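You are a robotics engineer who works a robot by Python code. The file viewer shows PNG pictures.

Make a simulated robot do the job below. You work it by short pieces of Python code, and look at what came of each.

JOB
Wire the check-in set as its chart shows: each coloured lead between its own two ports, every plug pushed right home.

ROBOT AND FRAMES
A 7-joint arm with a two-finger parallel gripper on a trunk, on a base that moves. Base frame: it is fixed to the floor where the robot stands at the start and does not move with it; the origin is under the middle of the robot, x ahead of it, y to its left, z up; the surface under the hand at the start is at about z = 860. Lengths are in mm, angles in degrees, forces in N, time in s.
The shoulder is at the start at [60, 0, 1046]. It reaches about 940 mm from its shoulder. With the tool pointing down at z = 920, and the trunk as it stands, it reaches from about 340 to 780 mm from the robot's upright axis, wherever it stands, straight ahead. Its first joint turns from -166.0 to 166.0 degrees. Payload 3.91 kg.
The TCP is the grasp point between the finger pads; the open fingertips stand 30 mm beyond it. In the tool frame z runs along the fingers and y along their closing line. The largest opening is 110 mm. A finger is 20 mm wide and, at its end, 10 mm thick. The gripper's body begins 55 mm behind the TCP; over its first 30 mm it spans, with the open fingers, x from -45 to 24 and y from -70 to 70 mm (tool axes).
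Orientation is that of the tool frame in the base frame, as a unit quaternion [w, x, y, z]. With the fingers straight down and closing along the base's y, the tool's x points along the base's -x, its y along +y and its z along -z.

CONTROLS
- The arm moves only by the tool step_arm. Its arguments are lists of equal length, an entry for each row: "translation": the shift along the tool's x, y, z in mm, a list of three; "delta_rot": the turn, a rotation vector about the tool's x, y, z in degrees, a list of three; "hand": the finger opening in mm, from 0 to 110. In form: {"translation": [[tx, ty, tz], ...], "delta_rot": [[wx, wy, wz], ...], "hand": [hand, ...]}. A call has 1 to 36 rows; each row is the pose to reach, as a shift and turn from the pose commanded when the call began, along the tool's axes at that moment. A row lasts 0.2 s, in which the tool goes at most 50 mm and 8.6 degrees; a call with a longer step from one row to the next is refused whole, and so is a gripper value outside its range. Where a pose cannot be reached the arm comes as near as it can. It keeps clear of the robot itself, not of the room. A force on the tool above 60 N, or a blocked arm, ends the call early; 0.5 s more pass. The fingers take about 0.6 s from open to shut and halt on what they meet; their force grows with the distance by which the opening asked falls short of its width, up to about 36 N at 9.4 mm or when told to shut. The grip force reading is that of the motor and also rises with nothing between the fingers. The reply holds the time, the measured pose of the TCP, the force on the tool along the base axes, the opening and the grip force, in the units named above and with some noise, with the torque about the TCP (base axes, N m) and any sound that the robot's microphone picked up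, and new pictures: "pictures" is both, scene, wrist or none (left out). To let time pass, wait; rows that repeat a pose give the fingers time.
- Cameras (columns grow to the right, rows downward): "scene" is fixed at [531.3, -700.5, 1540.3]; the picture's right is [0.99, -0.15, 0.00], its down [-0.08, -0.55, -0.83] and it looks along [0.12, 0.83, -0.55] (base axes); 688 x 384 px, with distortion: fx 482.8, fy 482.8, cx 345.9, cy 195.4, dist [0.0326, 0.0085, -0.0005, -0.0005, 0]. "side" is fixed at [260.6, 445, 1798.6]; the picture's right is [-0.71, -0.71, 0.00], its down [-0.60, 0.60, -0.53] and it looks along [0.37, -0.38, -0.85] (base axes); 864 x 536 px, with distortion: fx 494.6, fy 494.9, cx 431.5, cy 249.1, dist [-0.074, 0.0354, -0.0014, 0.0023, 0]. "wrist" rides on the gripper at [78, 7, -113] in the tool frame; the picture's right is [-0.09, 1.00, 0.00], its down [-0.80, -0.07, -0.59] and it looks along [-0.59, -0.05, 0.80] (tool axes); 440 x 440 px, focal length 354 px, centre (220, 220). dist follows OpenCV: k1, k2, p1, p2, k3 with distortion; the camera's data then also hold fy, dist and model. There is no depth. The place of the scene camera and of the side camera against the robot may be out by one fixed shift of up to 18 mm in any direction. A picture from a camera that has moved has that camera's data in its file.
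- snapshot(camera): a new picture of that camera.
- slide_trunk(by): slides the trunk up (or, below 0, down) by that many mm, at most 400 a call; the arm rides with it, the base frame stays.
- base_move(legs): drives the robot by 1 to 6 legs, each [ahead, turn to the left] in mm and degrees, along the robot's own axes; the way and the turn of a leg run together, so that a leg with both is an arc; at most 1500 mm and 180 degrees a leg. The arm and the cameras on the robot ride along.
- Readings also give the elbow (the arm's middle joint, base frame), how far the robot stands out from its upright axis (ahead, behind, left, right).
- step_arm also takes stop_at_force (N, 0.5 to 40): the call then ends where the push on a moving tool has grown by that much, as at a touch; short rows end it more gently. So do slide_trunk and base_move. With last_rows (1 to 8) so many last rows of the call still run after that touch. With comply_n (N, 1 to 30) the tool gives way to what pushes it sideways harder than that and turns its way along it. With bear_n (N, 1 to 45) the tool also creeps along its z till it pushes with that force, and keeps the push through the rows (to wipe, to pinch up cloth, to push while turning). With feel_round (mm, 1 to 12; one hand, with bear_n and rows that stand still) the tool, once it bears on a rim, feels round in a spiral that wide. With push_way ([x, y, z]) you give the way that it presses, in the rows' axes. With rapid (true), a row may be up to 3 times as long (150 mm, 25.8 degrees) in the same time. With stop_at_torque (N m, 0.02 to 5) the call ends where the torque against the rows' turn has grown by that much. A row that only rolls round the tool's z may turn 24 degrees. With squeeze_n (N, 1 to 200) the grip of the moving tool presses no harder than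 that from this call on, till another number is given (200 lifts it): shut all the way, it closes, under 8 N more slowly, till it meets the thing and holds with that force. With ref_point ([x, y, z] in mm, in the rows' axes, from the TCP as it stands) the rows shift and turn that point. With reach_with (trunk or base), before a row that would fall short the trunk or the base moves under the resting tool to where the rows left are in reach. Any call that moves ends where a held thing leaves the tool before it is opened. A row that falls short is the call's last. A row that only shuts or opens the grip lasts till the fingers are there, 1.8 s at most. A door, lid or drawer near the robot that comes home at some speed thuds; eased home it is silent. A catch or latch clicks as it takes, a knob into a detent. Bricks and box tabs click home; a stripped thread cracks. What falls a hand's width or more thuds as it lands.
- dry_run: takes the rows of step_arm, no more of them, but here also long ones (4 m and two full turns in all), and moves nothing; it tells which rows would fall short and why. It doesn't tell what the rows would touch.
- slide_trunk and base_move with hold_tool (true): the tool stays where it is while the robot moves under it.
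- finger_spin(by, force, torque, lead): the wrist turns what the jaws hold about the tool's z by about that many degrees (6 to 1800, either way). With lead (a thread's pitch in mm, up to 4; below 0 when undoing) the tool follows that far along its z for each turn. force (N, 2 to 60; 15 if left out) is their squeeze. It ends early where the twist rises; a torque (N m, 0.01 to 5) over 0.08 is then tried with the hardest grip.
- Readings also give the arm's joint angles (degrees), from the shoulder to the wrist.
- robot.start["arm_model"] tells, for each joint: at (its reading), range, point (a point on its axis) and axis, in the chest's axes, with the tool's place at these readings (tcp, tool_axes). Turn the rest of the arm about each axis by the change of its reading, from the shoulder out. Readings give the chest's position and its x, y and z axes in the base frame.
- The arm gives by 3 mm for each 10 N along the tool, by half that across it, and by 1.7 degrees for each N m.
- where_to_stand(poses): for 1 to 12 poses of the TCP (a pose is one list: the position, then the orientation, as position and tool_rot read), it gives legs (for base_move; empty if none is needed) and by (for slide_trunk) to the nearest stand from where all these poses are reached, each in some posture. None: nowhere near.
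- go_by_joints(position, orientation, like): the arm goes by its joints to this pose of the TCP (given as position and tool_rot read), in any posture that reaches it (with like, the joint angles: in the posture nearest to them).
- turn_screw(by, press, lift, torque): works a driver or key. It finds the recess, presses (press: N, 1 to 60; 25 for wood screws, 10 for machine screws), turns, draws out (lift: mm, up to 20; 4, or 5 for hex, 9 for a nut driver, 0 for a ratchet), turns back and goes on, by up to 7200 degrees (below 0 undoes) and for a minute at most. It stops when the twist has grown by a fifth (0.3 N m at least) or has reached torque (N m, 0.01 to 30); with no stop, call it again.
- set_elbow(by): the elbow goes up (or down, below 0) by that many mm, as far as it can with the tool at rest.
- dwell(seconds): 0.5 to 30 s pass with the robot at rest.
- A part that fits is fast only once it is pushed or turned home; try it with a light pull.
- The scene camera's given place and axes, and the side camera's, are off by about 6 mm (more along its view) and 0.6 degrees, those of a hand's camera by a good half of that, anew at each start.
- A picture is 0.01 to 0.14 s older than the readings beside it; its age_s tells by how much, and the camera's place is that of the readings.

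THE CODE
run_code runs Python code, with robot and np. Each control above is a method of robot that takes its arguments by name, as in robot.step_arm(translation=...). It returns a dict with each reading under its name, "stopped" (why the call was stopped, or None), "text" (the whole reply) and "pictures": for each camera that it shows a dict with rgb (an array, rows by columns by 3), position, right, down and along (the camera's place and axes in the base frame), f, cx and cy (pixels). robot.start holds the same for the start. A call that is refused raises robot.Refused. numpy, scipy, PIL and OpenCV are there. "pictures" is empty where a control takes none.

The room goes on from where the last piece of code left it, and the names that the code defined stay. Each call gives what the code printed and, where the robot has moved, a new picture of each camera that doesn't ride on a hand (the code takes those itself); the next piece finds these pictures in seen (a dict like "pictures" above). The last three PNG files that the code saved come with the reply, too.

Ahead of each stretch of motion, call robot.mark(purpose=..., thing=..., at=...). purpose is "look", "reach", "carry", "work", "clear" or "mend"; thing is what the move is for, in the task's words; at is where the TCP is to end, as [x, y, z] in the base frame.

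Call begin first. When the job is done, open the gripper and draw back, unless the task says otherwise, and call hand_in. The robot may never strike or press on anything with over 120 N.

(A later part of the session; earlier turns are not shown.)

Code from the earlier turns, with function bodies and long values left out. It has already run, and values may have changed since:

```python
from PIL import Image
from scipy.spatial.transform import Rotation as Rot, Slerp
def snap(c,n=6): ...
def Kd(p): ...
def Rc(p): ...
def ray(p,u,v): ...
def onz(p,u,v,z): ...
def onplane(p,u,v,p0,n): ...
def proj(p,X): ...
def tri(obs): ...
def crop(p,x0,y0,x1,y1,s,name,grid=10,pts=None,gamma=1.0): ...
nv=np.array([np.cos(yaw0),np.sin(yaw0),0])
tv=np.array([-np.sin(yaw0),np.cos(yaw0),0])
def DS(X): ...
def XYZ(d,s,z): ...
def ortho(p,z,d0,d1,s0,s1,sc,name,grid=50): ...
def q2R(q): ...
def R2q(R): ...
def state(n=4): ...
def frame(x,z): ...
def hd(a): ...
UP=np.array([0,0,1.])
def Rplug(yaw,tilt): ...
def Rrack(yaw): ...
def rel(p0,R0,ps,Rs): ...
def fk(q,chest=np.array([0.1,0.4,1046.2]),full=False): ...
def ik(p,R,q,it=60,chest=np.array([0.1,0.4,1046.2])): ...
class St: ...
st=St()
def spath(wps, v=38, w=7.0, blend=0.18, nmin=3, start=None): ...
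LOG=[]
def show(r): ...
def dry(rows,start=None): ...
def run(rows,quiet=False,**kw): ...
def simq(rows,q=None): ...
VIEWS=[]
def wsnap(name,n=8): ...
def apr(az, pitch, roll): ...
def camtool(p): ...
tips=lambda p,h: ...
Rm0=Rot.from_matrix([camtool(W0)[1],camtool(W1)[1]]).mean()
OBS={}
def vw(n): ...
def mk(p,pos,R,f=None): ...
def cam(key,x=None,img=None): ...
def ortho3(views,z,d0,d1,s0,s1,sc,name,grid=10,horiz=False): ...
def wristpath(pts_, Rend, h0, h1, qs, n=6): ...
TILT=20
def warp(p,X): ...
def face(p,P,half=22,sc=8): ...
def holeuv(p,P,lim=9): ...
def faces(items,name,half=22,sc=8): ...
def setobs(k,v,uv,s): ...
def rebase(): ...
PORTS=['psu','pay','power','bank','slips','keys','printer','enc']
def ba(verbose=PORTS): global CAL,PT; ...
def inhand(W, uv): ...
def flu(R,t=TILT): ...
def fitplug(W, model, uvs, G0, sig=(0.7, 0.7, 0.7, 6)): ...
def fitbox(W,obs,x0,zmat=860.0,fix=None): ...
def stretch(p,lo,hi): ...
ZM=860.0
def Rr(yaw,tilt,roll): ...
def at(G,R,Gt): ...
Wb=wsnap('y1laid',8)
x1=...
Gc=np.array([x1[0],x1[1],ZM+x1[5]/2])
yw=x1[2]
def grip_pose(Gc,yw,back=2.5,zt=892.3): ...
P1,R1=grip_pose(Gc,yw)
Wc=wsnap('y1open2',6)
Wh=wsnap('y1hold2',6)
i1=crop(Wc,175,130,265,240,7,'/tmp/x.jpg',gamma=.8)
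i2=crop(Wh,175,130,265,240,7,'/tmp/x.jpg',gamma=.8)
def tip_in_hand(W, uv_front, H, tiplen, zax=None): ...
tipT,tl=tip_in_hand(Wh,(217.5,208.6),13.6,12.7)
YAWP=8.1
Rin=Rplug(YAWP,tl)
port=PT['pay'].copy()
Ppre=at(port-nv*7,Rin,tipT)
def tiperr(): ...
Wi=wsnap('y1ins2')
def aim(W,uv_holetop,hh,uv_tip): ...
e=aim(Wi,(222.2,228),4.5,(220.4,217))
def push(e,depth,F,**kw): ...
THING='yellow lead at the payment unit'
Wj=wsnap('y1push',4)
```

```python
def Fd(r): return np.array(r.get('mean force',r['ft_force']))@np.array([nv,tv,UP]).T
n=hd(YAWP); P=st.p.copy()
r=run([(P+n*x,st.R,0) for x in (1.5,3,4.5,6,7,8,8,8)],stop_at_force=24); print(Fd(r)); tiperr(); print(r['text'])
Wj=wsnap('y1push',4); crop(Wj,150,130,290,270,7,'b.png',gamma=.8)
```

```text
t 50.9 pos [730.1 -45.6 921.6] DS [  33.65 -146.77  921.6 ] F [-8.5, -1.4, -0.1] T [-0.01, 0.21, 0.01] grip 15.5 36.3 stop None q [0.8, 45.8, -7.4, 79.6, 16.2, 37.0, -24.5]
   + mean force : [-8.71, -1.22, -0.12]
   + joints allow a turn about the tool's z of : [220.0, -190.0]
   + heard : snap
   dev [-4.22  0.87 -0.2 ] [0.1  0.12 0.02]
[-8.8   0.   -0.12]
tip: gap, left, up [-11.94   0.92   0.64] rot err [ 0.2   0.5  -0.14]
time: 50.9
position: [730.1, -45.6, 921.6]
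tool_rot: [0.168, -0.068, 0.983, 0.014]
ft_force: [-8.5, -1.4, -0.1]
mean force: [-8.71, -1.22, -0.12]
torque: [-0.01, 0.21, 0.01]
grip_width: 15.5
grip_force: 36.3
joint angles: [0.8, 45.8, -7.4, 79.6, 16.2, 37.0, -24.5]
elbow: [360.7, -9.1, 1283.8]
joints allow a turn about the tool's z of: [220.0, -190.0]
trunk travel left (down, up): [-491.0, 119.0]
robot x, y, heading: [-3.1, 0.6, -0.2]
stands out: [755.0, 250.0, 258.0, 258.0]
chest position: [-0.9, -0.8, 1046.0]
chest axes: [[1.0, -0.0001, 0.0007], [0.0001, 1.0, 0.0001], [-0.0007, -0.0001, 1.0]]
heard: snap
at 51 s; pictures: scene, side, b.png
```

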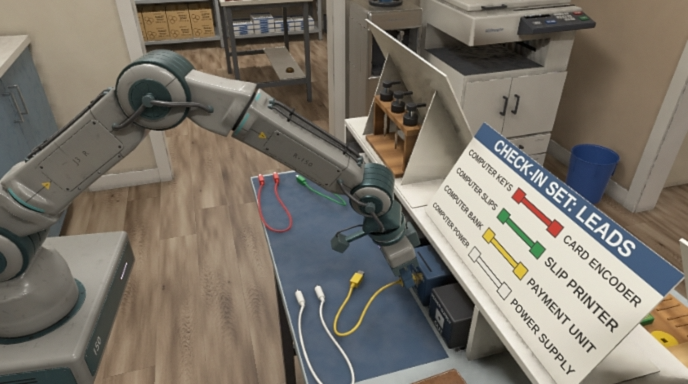

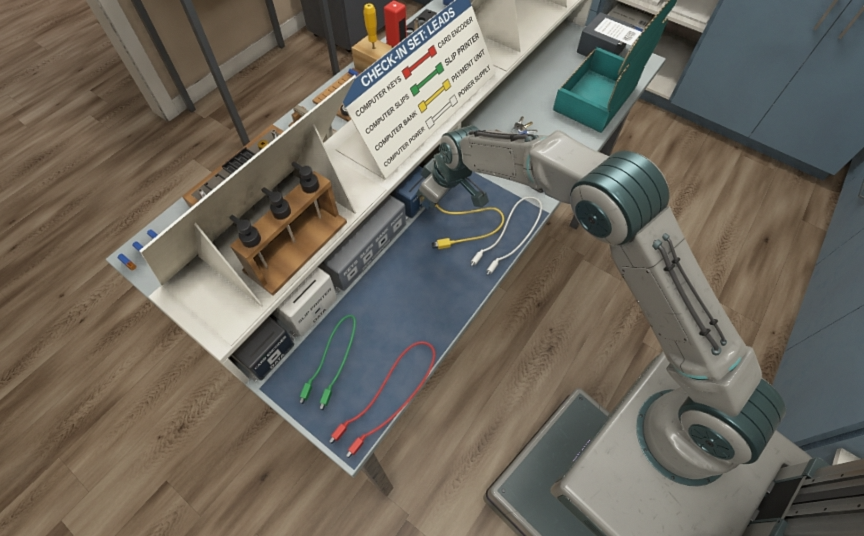

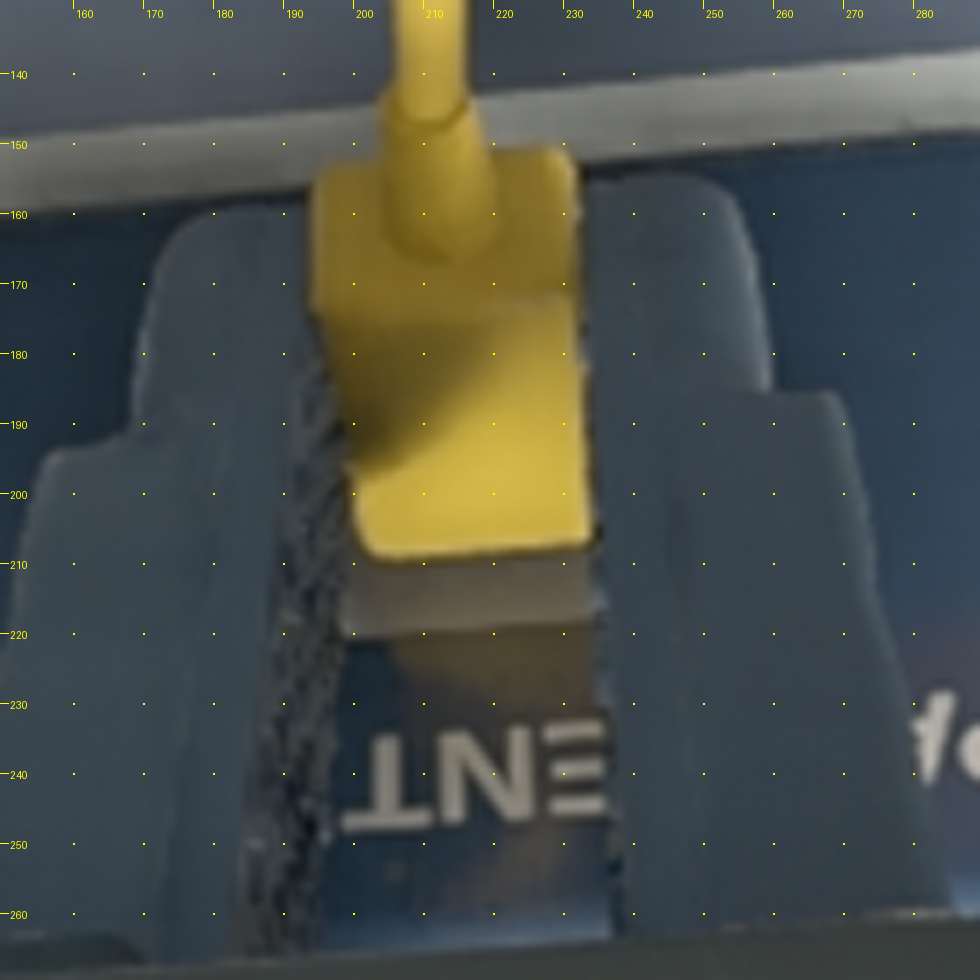

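```python
P=st.p.copy()
r=run([(P+n*x,st.R,0) for x in (1.5,3,3,3)],stop_at_force=15,quiet=True); print(Fd(r),r.get('heard'),r['stopped']); tiperr()
P=st.p.copy()
robot.mark(purpose='work',thing=THING+': light pull to check',at=st.mp.tolist())
r=run([(P-n*x,st.R,0) for x in (3.5,6.5,8,8.7,8.7,8.7)],quiet=True); print(Fd(r),r.get('heard'),r['stopped']); tiperr()
Wj=wsnap('y1pull',6); crop(Wj,0,0,440,300,2.5,'b.png',grid=20)
```

```text
[-12.55  -0.     0.45] None None
tip: gap, left, up [-13.18  -0.2   -0.46] rot err [ 0.18  0.5  -0.03]
[ 6.58 -2.11 -0.28] None None
tip: gap, left, up [-13.33   0.32   1.22] rot err [ 0.05 -0.55 -0.18]
at 53 s; pictures: scene, side, b.png
```

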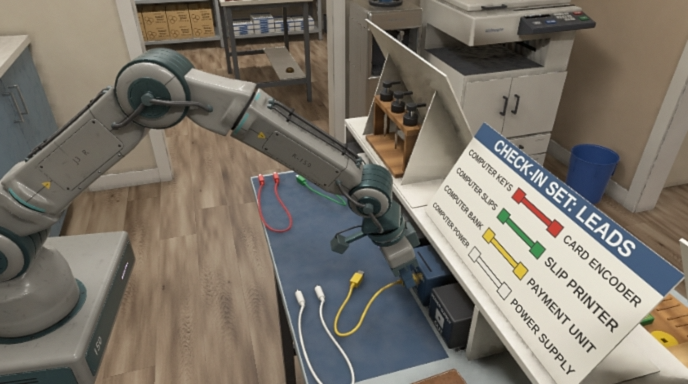

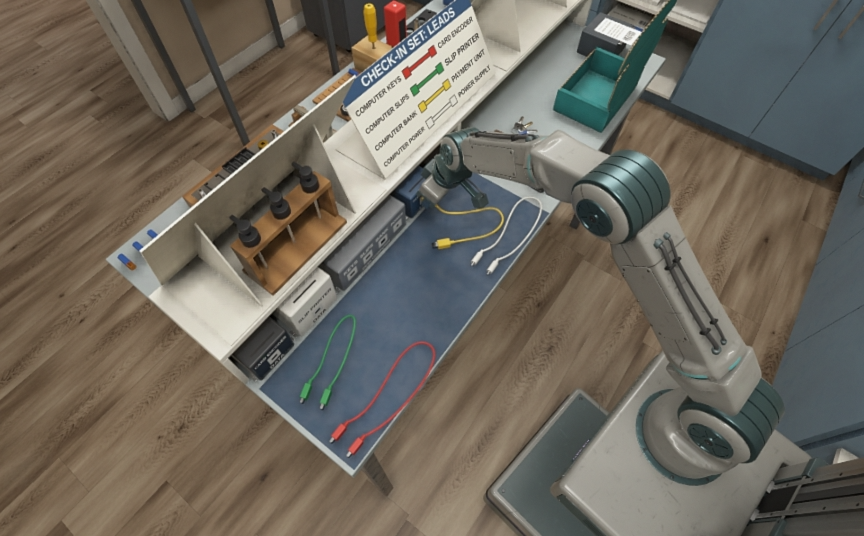

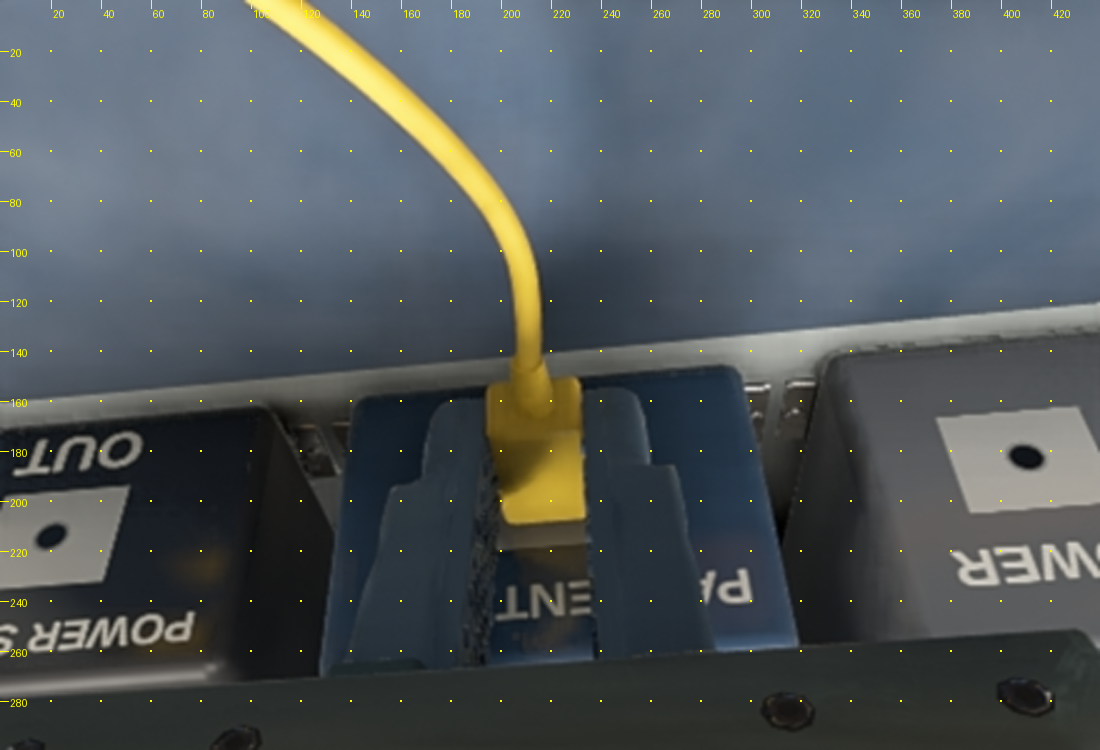

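```python
for v in VIEWS:
    c,R=camtool(v); print(v['name'],c,np.degrees((Rot.from_matrix(R)*Rm0.inv()).as_rotvec()))
print([robot.snapshot(camera='wrist')['pictures']['wrist']['position'] for i in range(4)])
S5=snap('scene',8);D5=snap('side',8)
def ortho3(views,z,d0,d1,s0,s1,sc,name,grid=10,horiz=False):
    ims=[]
    for v in views: ortho(v,z,d0,d1,s0,s1,sc,'/tmp/_o.bmp',grid); ims.append(np.array(Image.open('/tmp/_o.bmp')))
    Image.fromarray(np.concatenate(ims,1 if horiz else 0)).save(name)
ortho3([cam('S',img=S5),cam('D',img=D5)],867,50,140,-140,-50,7,'a.png',horiz=True)
```

```text
start [  79.82    8.6  -111.94] [ 0.05 -0.02  0.04]
rackpre [  76.47    7.42 -113.77] [-0.05  0.02 -0.04]
rackgrip [  76.01    6.03 -114.59] [0.02 0.19 0.05]
racklift [  77.76    6.05 -113.67] [0.12 0.   0.05]
rackshelf [  76.62    7.3  -113.41] [0.1  0.14 0.04]
y1pre [  75.68    8.14 -112.43] [-0.06  0.11 -0.1 ]
y1touch [  76.54    7.48 -112.19] [ 0.06  0.22 -0.06]
y1hold [  76.99    7.72 -111.39] [0.11 0.11 0.01]
y1ins [  79.25    9.59 -113.07] [0.12 0.08 0.09]
y1down [  79.52    8.72 -112.37] [0.19 0.04 0.04]
y1tip [  78.88    9.55 -112.99] [ 0.16  0.11 -0.01]
y1tip [  78.88    9.55 -112.99] [ 0.16  0.11 -0.01]
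y1pinch [  77.61    8.69 -112.4 ] [-0.02  0.02 -0.01]
y1rolled [  79.56    5.67 -113.46] [-0.15 -0.04 -0.01]
y1laid [  78.93    9.23 -113.8 ] [0.19 0.19 0.06]
y1open2 [  80.      7.36 -115.03] [ 0.18  0.12 -0.09]
y1hold2 [  79.37    7.85 -113.63] [ 0.14  0.04 -0.06]
y1ins2 [  80.13    6.14 -113.21] [ 0.03  0.02 -0.  ]
y1push [  80.23    8.19 -113.94] [-0.04  0.22  0.  ]
y1push [  79.99    7.36 -112.45] [ 0.09  0.01 -0.06]
y1pull [  79.24    7.77 -112.44] [0.02 0.18 0.12]
[array([617.6, -53.8, 999.2]), array([617.6, -53.8, 999.2]), array([617.6, -53.8, 999.2]), array([617.6, -53.8, 999.2])]
at 53 s; pictures: a.png
```

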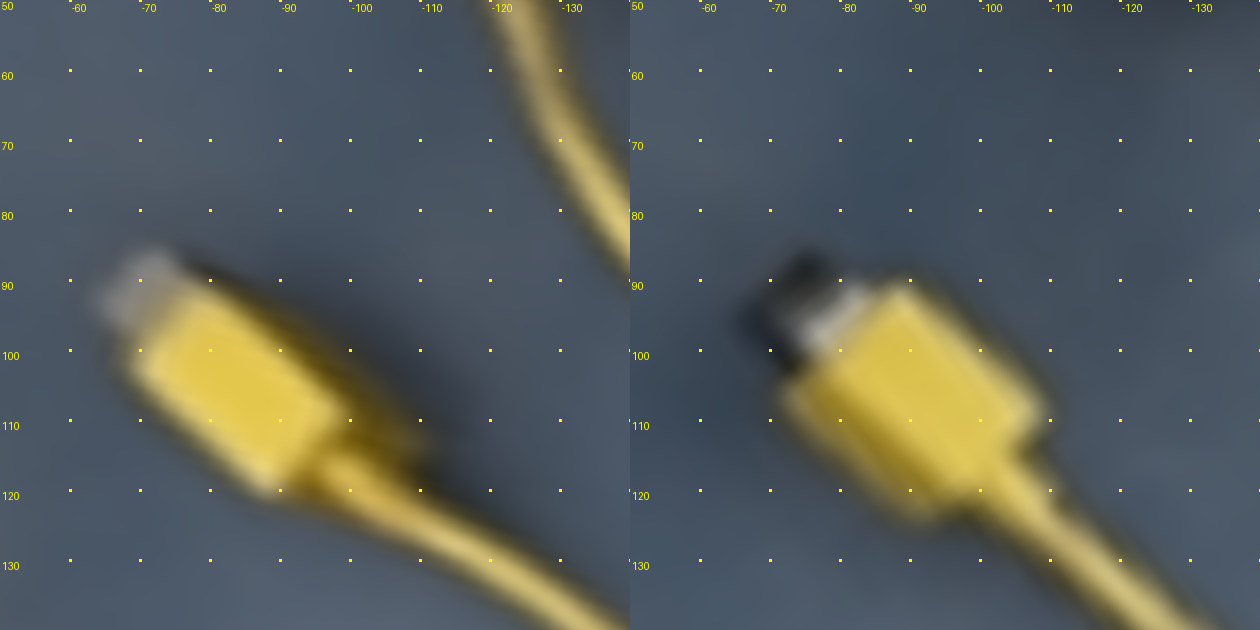

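```python
A=np.concatenate([np.c_[v['tR'].as_matrix(),np.eye(3)] for v in VIEWS]); b=np.concatenate([v['position']-v['tp'] for v in VIEWS])
sol=np.linalg.lstsq(A,b,rcond=None)[0]; print(sol,np.std(A@sol-b)); cN,eW=sol[:3],sol[3:]
RmN=Rot.from_matrix([camtool(v)[1] for v in VIEWS]).mean()
def pose_from(p):
    R=Rot.from_matrix(Rc(p))*RmN.inv(); return p['position']-eW-R.apply(cN),R
for v in VIEWS: v['tp_read']=v['tp']; v['tp'],v['tR']=pose_from(v)
def wsnap(name,n=8):
    p=snap('wrist',n); p['tp'],p['tR']=pose_from(p); p['name']=name; VIEWS.append(p); st.mp,st.mR=p['tp'].copy(),p['tR']; return p
def fine(): st.mp,st.mR=pose_from(robot.snapshot(camera='wrist')['pictures']['wrist'])
for v in ('y1ins2','y1pull'):
    for k in ('psu','power'): uv,o,sz=holeuv(cam(v),PT[k]); setobs(k,v,uv,.4)
ba()
for k in PORTS[:4]: print(k,[(o[0],(proj(cam(o[0]),PT[k])[0]-o[1:3]).round(1).tolist()) for o in OBS[k]])
def tiperr(): 
    fine(); e=DS(st.mp+st.mR.apply(tipT))-DS(port); print('tip: gap, left, up',e,'rot err',np.degrees((st.mR*Rin.inv()).as_rotvec())); return e
def release_rows(h=27,relax=2.5):
    P=st.p+hd(YAWP)*relax; R=st.R
    return [(P,R,0),(P,R,h),(P,R,h)],(P+UP*22-nv*12,R,h)
rows,w0=release_rows()
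Gc=XYZ(106.5,-89,866.6); P1,R1=grip_pose(Gc,56); Pp=P1-R1.apply([0,0,28])
rows+=spath([w0,(Pp+UP*16+(w0[0]-Pp)*0.3*np.array([1,1,0]),Rplug(45,TILT),30),(Pp,R1,32)],v=22,w=7,start=rows[-1])
robot.mark(purpose='reach',thing='yellow lead, second plug',at=Pp.tolist())
r=run(rows)
Wb=wsnap('y2pre',8); crop(Wb,0,0,440,300,2.5,'b.png',grid=20);crop(Wb,170,90,260,200,9,'a.png',gamma=.8)
```

```text
[  78.16    6.57 -112.29   -1.84    1.23    0.32] 0.7343194903138565
rms 0.7600125969684823 max 5.081943622895295
CAL [ 5.24  2.31 -7.41  0.    0.11 -0.03  0.36  0.32 -0.42  0.92] sd [0.36 0.25 0.5  0.09 0.05 0.09 0.65 0.44 0.77 0.21]
ft [-0.16 -2.32 -0.24  0.6   0.48 -0.13  0.67  0.51  0.22  0.    0.09  0.42]
psu [ 770.72 -146.5   896.23] [   7.47 -252.34  896.23] [0.34 0.27 0.41]
pay [756.01 -42.42 895.72] [   7.55 -147.22  895.72] [0.23 0.31 0.4 ]
power [742.41  51.91 895.4 ] [  7.89 -51.92 895.4 ] [0.45 0.32 0.33]
bank [735.32 101.46 895.42] [  8.02  -1.87 895.42] [0.58 0.51 0.29]
slips [728.08 151.85 895.66] [  8.17  49.05 895.66] [0.75 1.07 0.64]
keys [721.02 201.29 895.67] [  8.29  98.99 895.67] [0.89 1.17 0.65]
printer [706.09 305.5  895.33] [  8.57 204.26 895.33] [1.18 1.45 0.69]
enc [688.9  425.57 895.56] [  8.88 325.55 895.56] [1.53 1.8  0.69]
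psu [('S', [-0.3, -0.1]), ('D', [-0.2, -0.3]), ('start', [0.2, 0.2]), ('y1ins', [-0.2, 0.6]), ('y1tip', [-0.3, 0.4]), ('y1rolled', [0.9, -0.2]), ('y1laid', [-0.0, -0.5]), ('y1ins2', [2.0, -0.4]), ('y1pull', [-0.5, 0.1])]
pay [('S', [-0.1, 0.2]), ('D', [-0.1, 0.1]), ('start', [0.4, 0.3]), ('y1pre', [-0.1, -0.3]), ('y1touch', [0.2, 0.7]), ('y1laid', [-0.3, -0.4])]
power [('S', [0.1, 0.0]), ('D', [0.2, 0.3]), ('start', [-0.1, 0.7]), ('rackpre', [-0.5, 0.1]), ('y1ins', [-1.2, 0.8]), ('y1laid', [-1.0, -0.4]), ('y1ins2', [2.0, -0.4]), ('y1pull', [0.4, -0.3])]
bank [('S', [0.1, 0.2]), ('D', [-0.1, 0.0]), ('rackpre', [-0.5, -0.2]), ('rackgrip', [-0.1, -0.5]), ('racklift', [0.5, 0.8])]
t 56.7 pos [635.6 -15.9 918.2] DS [ 123.1 -104.2  918.2] F [0.6, -0.2, -0.5] T [-0.01, -0.01, 0.0] grip 29.8 0.0 stop None q [19.5, 38.6, 16.1, 96.0, 13.4, 37.9, -73.9]
   + joints allow a turn about the tool's z of : [280.0, -150.0]
   dev [-2.34  0.4  -0.41] [ 0.12 -0.46  0.36]
at 57 s; pictures: scene, side, b.png, a.png
```

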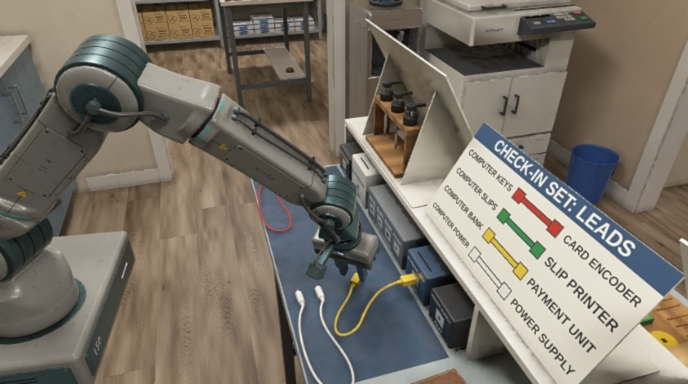

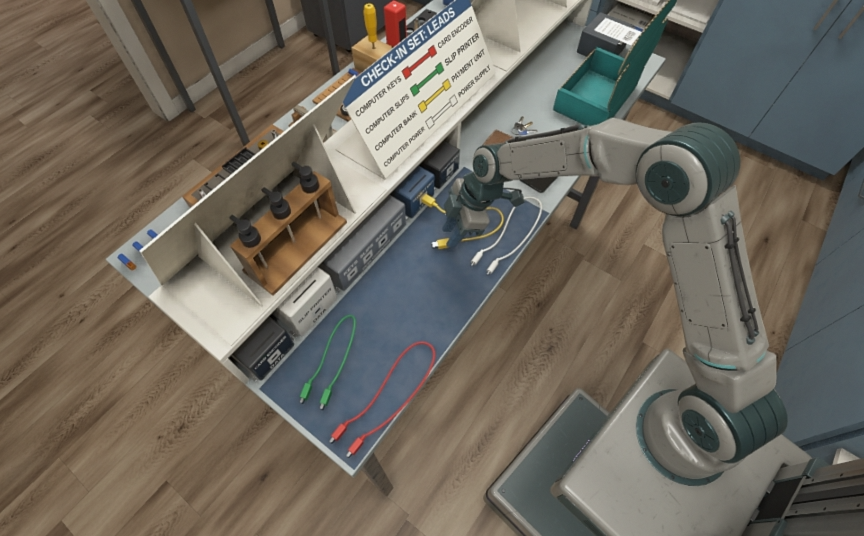

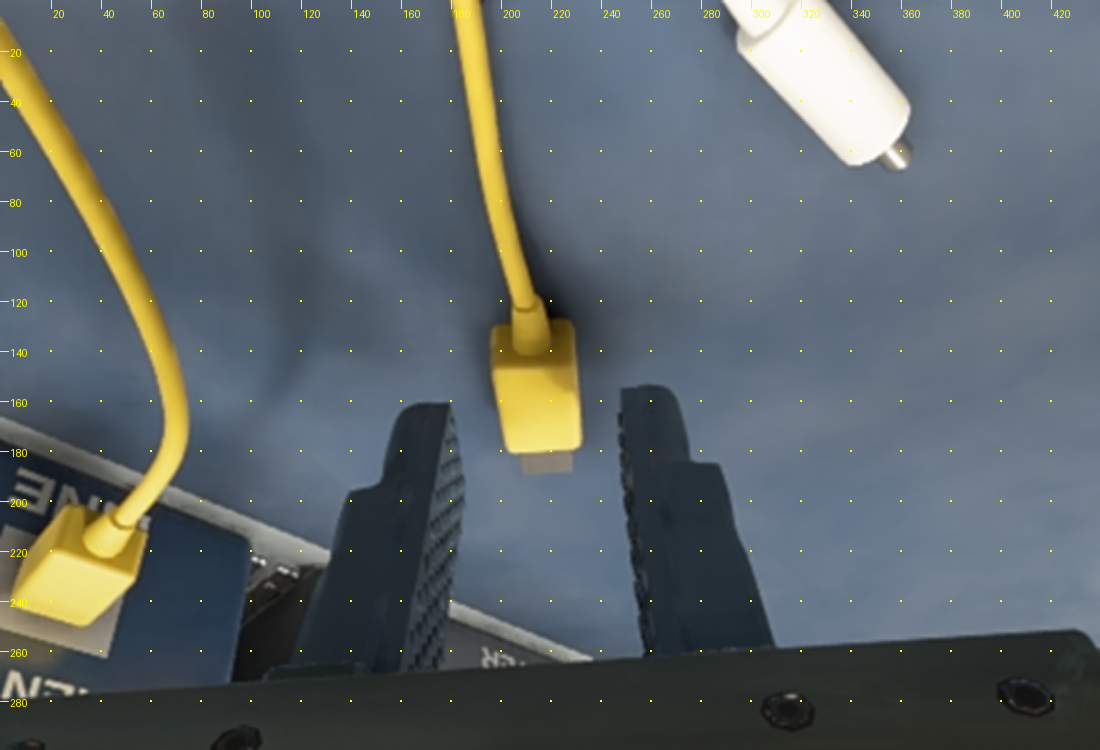

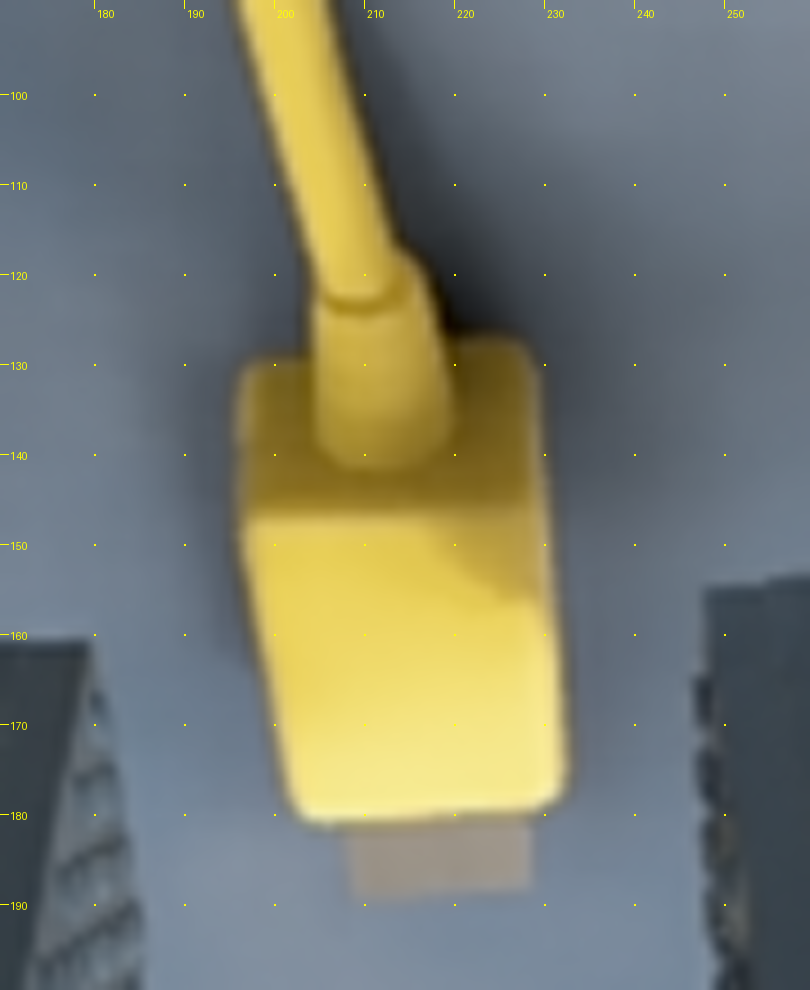

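```python
def readfor(v):
    tp=v.get('tp_read',None)
    cands=[robot.start]+LOG
    if tp is None: return st.r
    return min(cands,key=lambda r:np.linalg.norm(np.array(r['position'])-tp))
def fuse(p,r):
    a,Ra=pose_from(p); return (a+np.array(r['position']))/2, Rot.concatenate([Ra,q2R(r['tool_rot'])]).mean()
for v in VIEWS: v['tp'],v['tR']=fuse(v,readfor(v))
def wsnap(name,n=8):
    p=snap('wrist',n); p['tp'],p['tR']=fuse(p,st.r); p['name']=name; VIEWS.append(p); st.mp,st.mR=p['tp'].copy(),p['tR']; return p
def fine(): st.mp,st.mR=fuse(robot.snapshot(camera='wrist')['pictures']['wrist'],st.r)
ba()
def half_rebase(k=.7):
    st.p=st.p+(st.mp-st.p)*k; st.R=Rot.from_rotvec((st.mR*st.R.inv()).as_rotvec()*k)*st.R
x1=fitbox(Wb,[((-1,1,1),(230,145.2)),((-1,-1,1),(196,146.6)),((1,-1,1),(202,181.2)),((1,1,1),(232.7,179.2)),((-1,1,-1),(229,126.6)),((-1,-1,-1),(196.2,129.2))],[645,0,56,28,16,14,0,0],fix=np.array([27.6,16.5,13]))
Gc=np.array([x1[0],x1[1],866.6]); P1,R1=grip_pose(Gc,x1[2]); half_rebase()
robot.mark(purpose='reach',thing='yellow lead, second plug',at=P1.tolist())
r=run(spath([(P1,R1,27)],v=10,w=5)+[(P1,R1,0)])
Wh=wsnap('y2hold',6); crop(Wh,175,130,265,240,8,'a.png',gamma=.8)
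```

```text
rms 0.5260262845780114 max 2.6591990444177327
CAL [ 5.29  2.04 -7.16 -0.12  0.04  0.04  0.27  0.28 -0.4   0.89] sd [0.35 0.24 0.47 0.08 0.04 0.09 0.64 0.43 0.77 0.21]
ft [-0.17 -1.93 -0.16  0.28  0.6   0.05  0.73  0.4   0.35  0.15  0.13  0.34]
psu [ 770.92 -146.68  895.94] [   7.29 -252.54  895.94] [0.32 0.26 0.36]
pay [756.02 -42.72 895.57] [   7.59 -147.52  895.57] [0.23 0.3  0.37]
power [742.33  51.8  895.77] [  7.98 -52.01 895.77] [0.44 0.31 0.29]
bank [735.13 101.52 895.5 ] [  8.19  -1.77 895.5 ] [0.56 0.5  0.27]
slips [727.88 151.72 895.71] [  8.39  48.95 895.71] [0.73 1.06 0.63]
keys [720.76 201.16 895.73] [  8.56  98.89 895.73] [0.86 1.17 0.63]
printer [705.72 305.34 895.42] [  8.96 204.15 895.42] [1.15 1.44 0.67]
enc [688.4  425.37 895.67] [  9.4  325.42 895.67] [1.48 1.78 0.68]
DS [108.06 -89.14] yaw 55.75136257454684 LWH [27.55 16.74 12.93] pitch,roll [0.95 0.38] res [-0.28 -0.38  0.29  0.51  0.5   0.14 -0.65  0.26 -0.25 -0.11  0.38 -0.43  0.32  0.13 -0.16  0.72 -0.22]
t 58.6 pos [643.3 -10.3 892.2] DS [114.69 -99.73 892.2 ] F [0.9, 1.3, -0.2] T [0.03, 0.02, 0.0] grip 15.6 35.9 stop None q [18.3, 41.6, 15.6, 95.2, 13.2, 35.9, -73.1]
   + joints allow a turn about the tool's z of : [280.0, -150.0]
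   dev [ 1.58 -1.61 -0.1 ] [0.27 0.19 0.04]
at 59 s; pictures: scene, side, a.png
```

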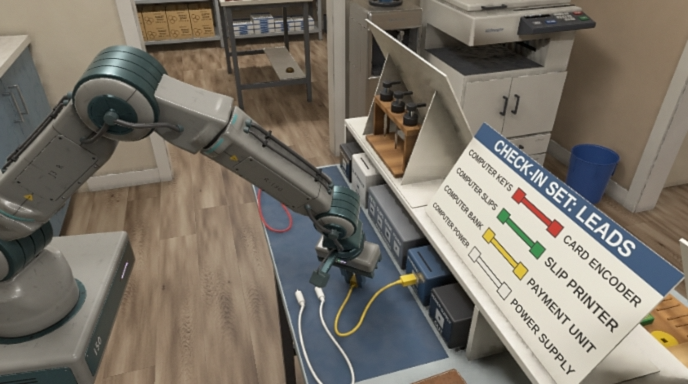

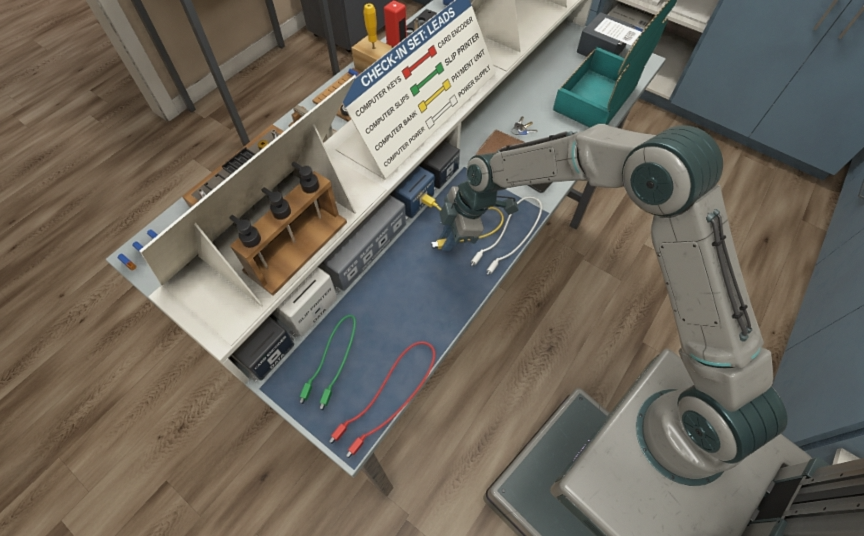

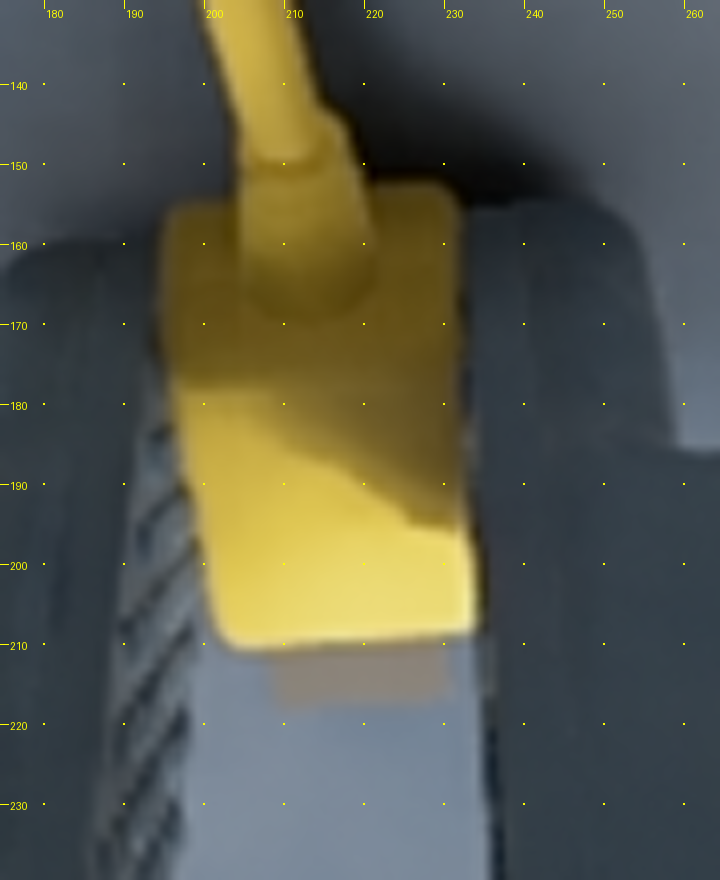

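```python
tipT,tl=tip_in_hand(Wh,(217.7,209.7),13.6,12.7)
def carry(key,via,tilt,gap=8,v=16):
    global Rin,port
    Rin=Rplug(YAWP,tilt); port=PT[key].copy(); port[2]=895.65
    Ppre=at(port-nv*gap,Rin,tipT)
    robot.mark(purpose='carry',thing=THING,at=Ppre.tolist())
    rows=spath([(p,R,0) for p,R in via(Ppre)]+[(Ppre,Rin,0)],v=v,w=6.5)
    r=run(rows); tiperr()
    Wi=wsnap('ins_'+key); crop(Wi,170,140,270,260,8,'a.png',pts=proj(cam(Wi),[port,Wi['tp']+Wi['tR'].apply(tipT)]),gamma=.8); crop(Wi,0,0,440,300,2.5,'b.png',grid=20)
    return Wi
THING='yellow lead at COMPUTER BANK'
Wi=carry('bank',lambda P:[(st.p+(P-st.p)*.25+UP*14,Rplug(46,TILT)),(P-nv*16-tv*8+UP*2,Rplug(14,TILT))],tl+0.8)
```

```text
tip in tool [-28.74  -0.71  38.1 ] fwd 40.08518404801727
tilt at grip 20.115017342613744
t 61.3 pos [688.1  94.1 919.7] DS [ 55.8   -2.58 919.7 ] F [-1.2, 0.5, -0.9] T [0.02, 0.02, 0.01] grip 15.6 35.8 stop None q [-17.1, 40.4, -12.1, 91.1, 15.0, 28.8, -10.8]
   + joints allow a turn about the tool's z of : [220.0, -220.0]
   dev [ 0.96 -0.83 -1.28] [-0.33 -0.02  0.  ]
tip: gap, left, up [ 6.72 -0.27 -0.33] rot err [-0.28 -0.04 -0.03]
at 61 s; pictures: scene, side, a.png, b.png
```

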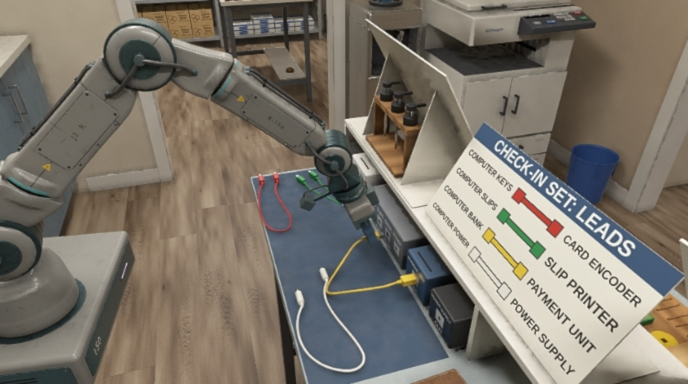

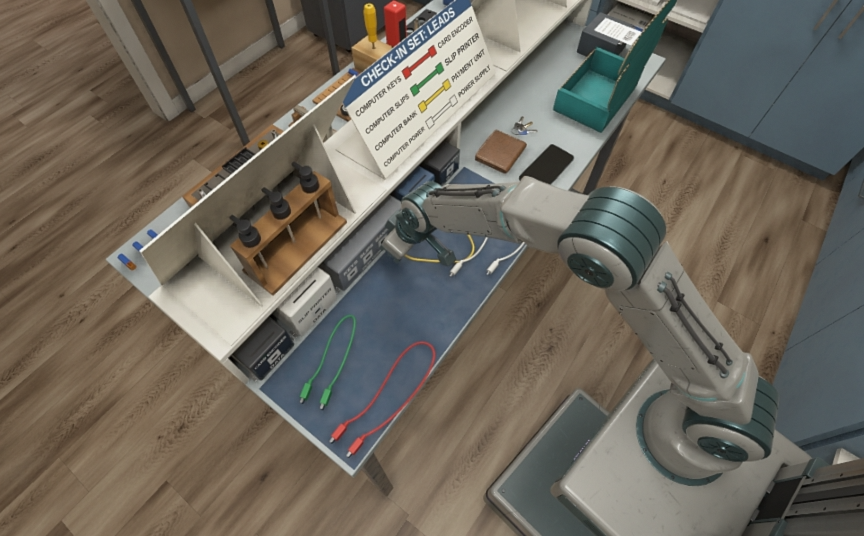

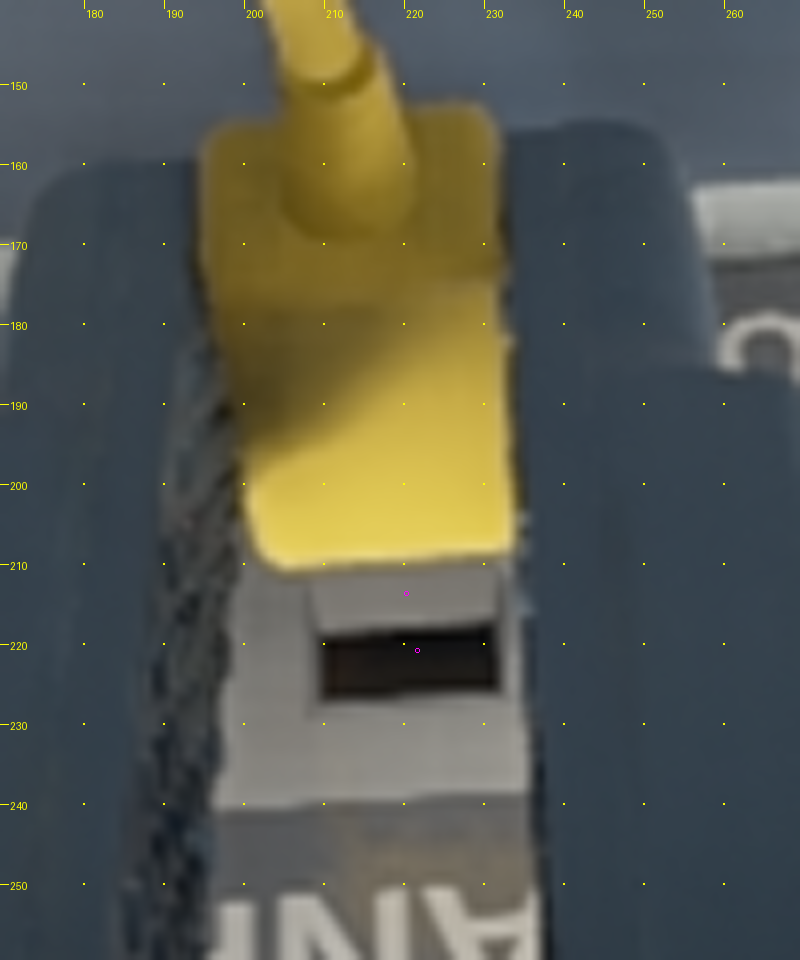

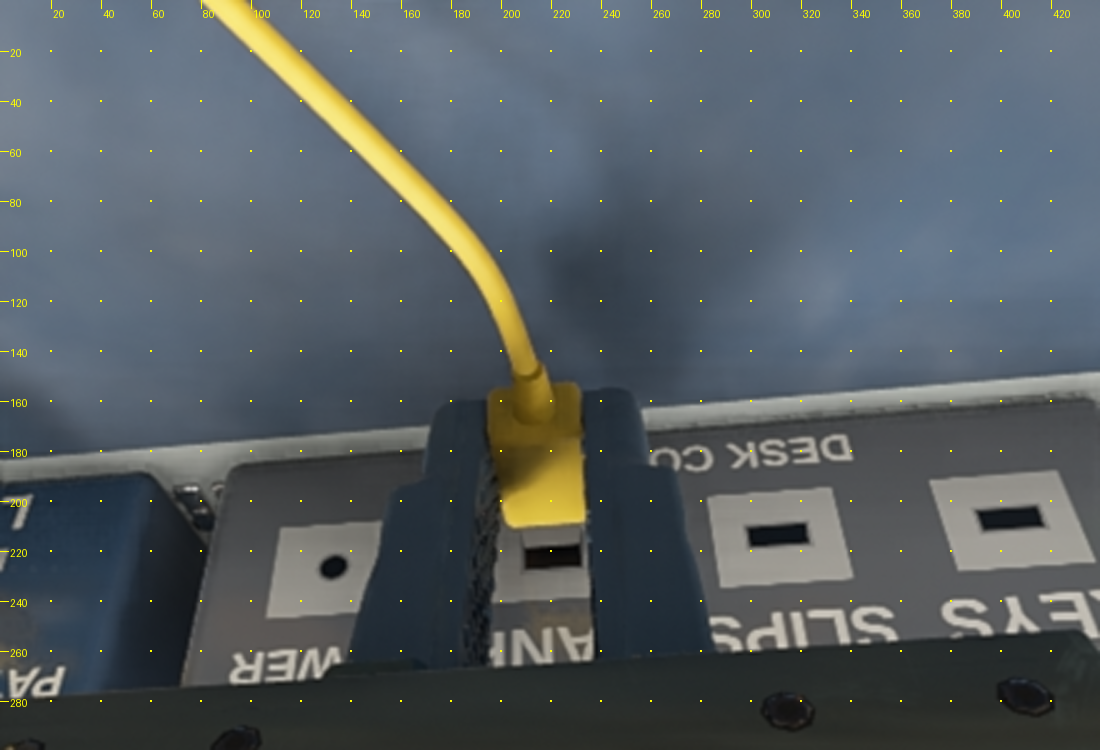

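```python
for k in ('power','slips','keys'):
    uv,o,sz=holeuv(cam(Wi),PT[k]);print(k,uv,o,sz);setobs(k,Wi['name'],uv,.4)
e=aim(Wi,(220.8,226.6),4.5,(220.2,218.2))
def push(e,depth,F,**kw):
    P=st.p+tv*e[1]+UP*e[2]; R=st.R; n=hd(YAWP)
    xs=list(np.linspace(0,e[0]-1.5,4)[1:])+list(np.linspace(e[0],e[0]+depth,int(depth/1.8)+1)); xs+=[xs[-1]]*2
    robot.mark(purpose='work',thing=THING+': push the plug home',at=(P+n*(e[0]+12.5)).tolist())
    r=run([(P+n*x,R,0) for x in xs],stop_at_force=F,quiet=True,**kw); print('F',Fd(r),'T',r['torque'],'heard',r.get('heard'),r['stopped']); tiperr()
    Wj=wsnap('push',4); crop(Wj,170,140,270,260,8,'a.png',gamma=.8); return r
r=push(e,19,18)
```

```text
power [133.   226.36] [0.62 0.59] [6.5 6.5]
slips [310.65 213.53] [1.1  0.68] [13.25  5.75]
keys [403.56 206.88] [0.61 0.77] [13.5   5.75]
gap, go left, go up [ 6.72 -0.33 -0.37] tip top over axis 3.865911564099747
F [-13.54  -0.22   1.27] T [-0.04, 0.22, 0.01] heard snap None
tip: gap, left, up [-12.63  -0.1   -0.32] rot err [-0.11  0.54  0.01]
at 65 s; pictures: scene, side, a.png
```

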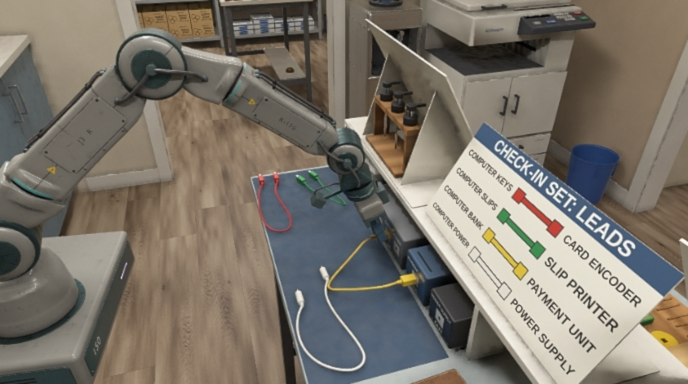

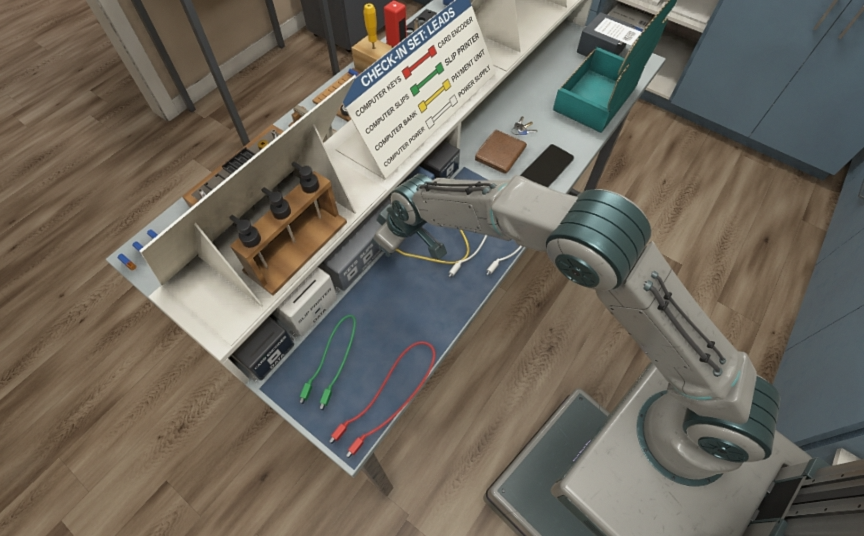

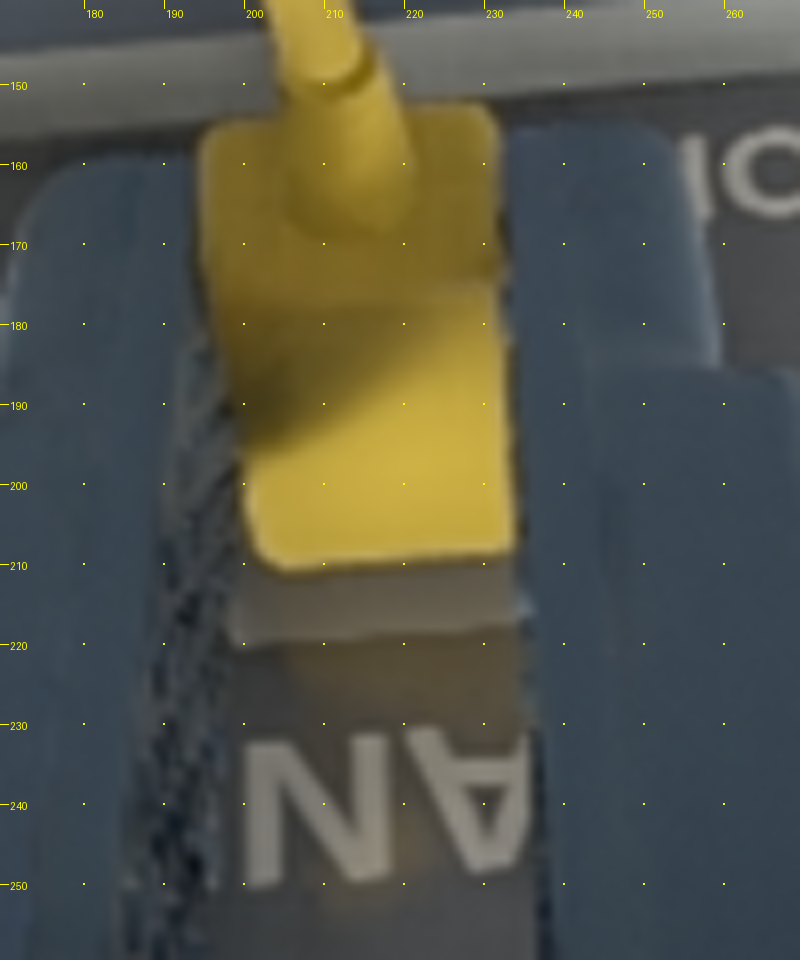

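```python
def pull(F=3.2):
    n=hd(YAWP); P=st.p.copy(); x=(-Fd(st.r)[0]+F)/2.2; fine(); d0=DS(st.mp)[0]
    robot.mark(purpose='work',thing=THING+': light pull to check',at=st.mp.tolist())
    r=run([(P-n*k*x,st.R,0) for k in (.45,.8,1,1,1)],quiet=True); print('pull F',Fd(r),r.get('heard'),r['stopped']); return tiperr()
pull()
def maps(d0=-10,d1=290,s0=-380,s1=120,sc=2.2,z=864,name='a.png',grid=50):
    global Sx,Dx
    Sx=cam('S',img=snap('scene',6));Dx=cam('D',img=snap('side',6)); ortho3([Sx,Dx],z,d0,d1,s0,s1,sc,name,grid=grid,horiz=(s1-s0)<1.3*(d1-d0))
maps(); crop(Sx,285,245,385,325,10,'b.png')
```

```text
pull F [ 4.61 -0.22 -0.56] None None
tip: gap, left, up [-13.92   0.03   0.53] rot err [ 0.07 -0.43  0.01]
at 66 s; pictures: scene, side, a.png, b.png
```

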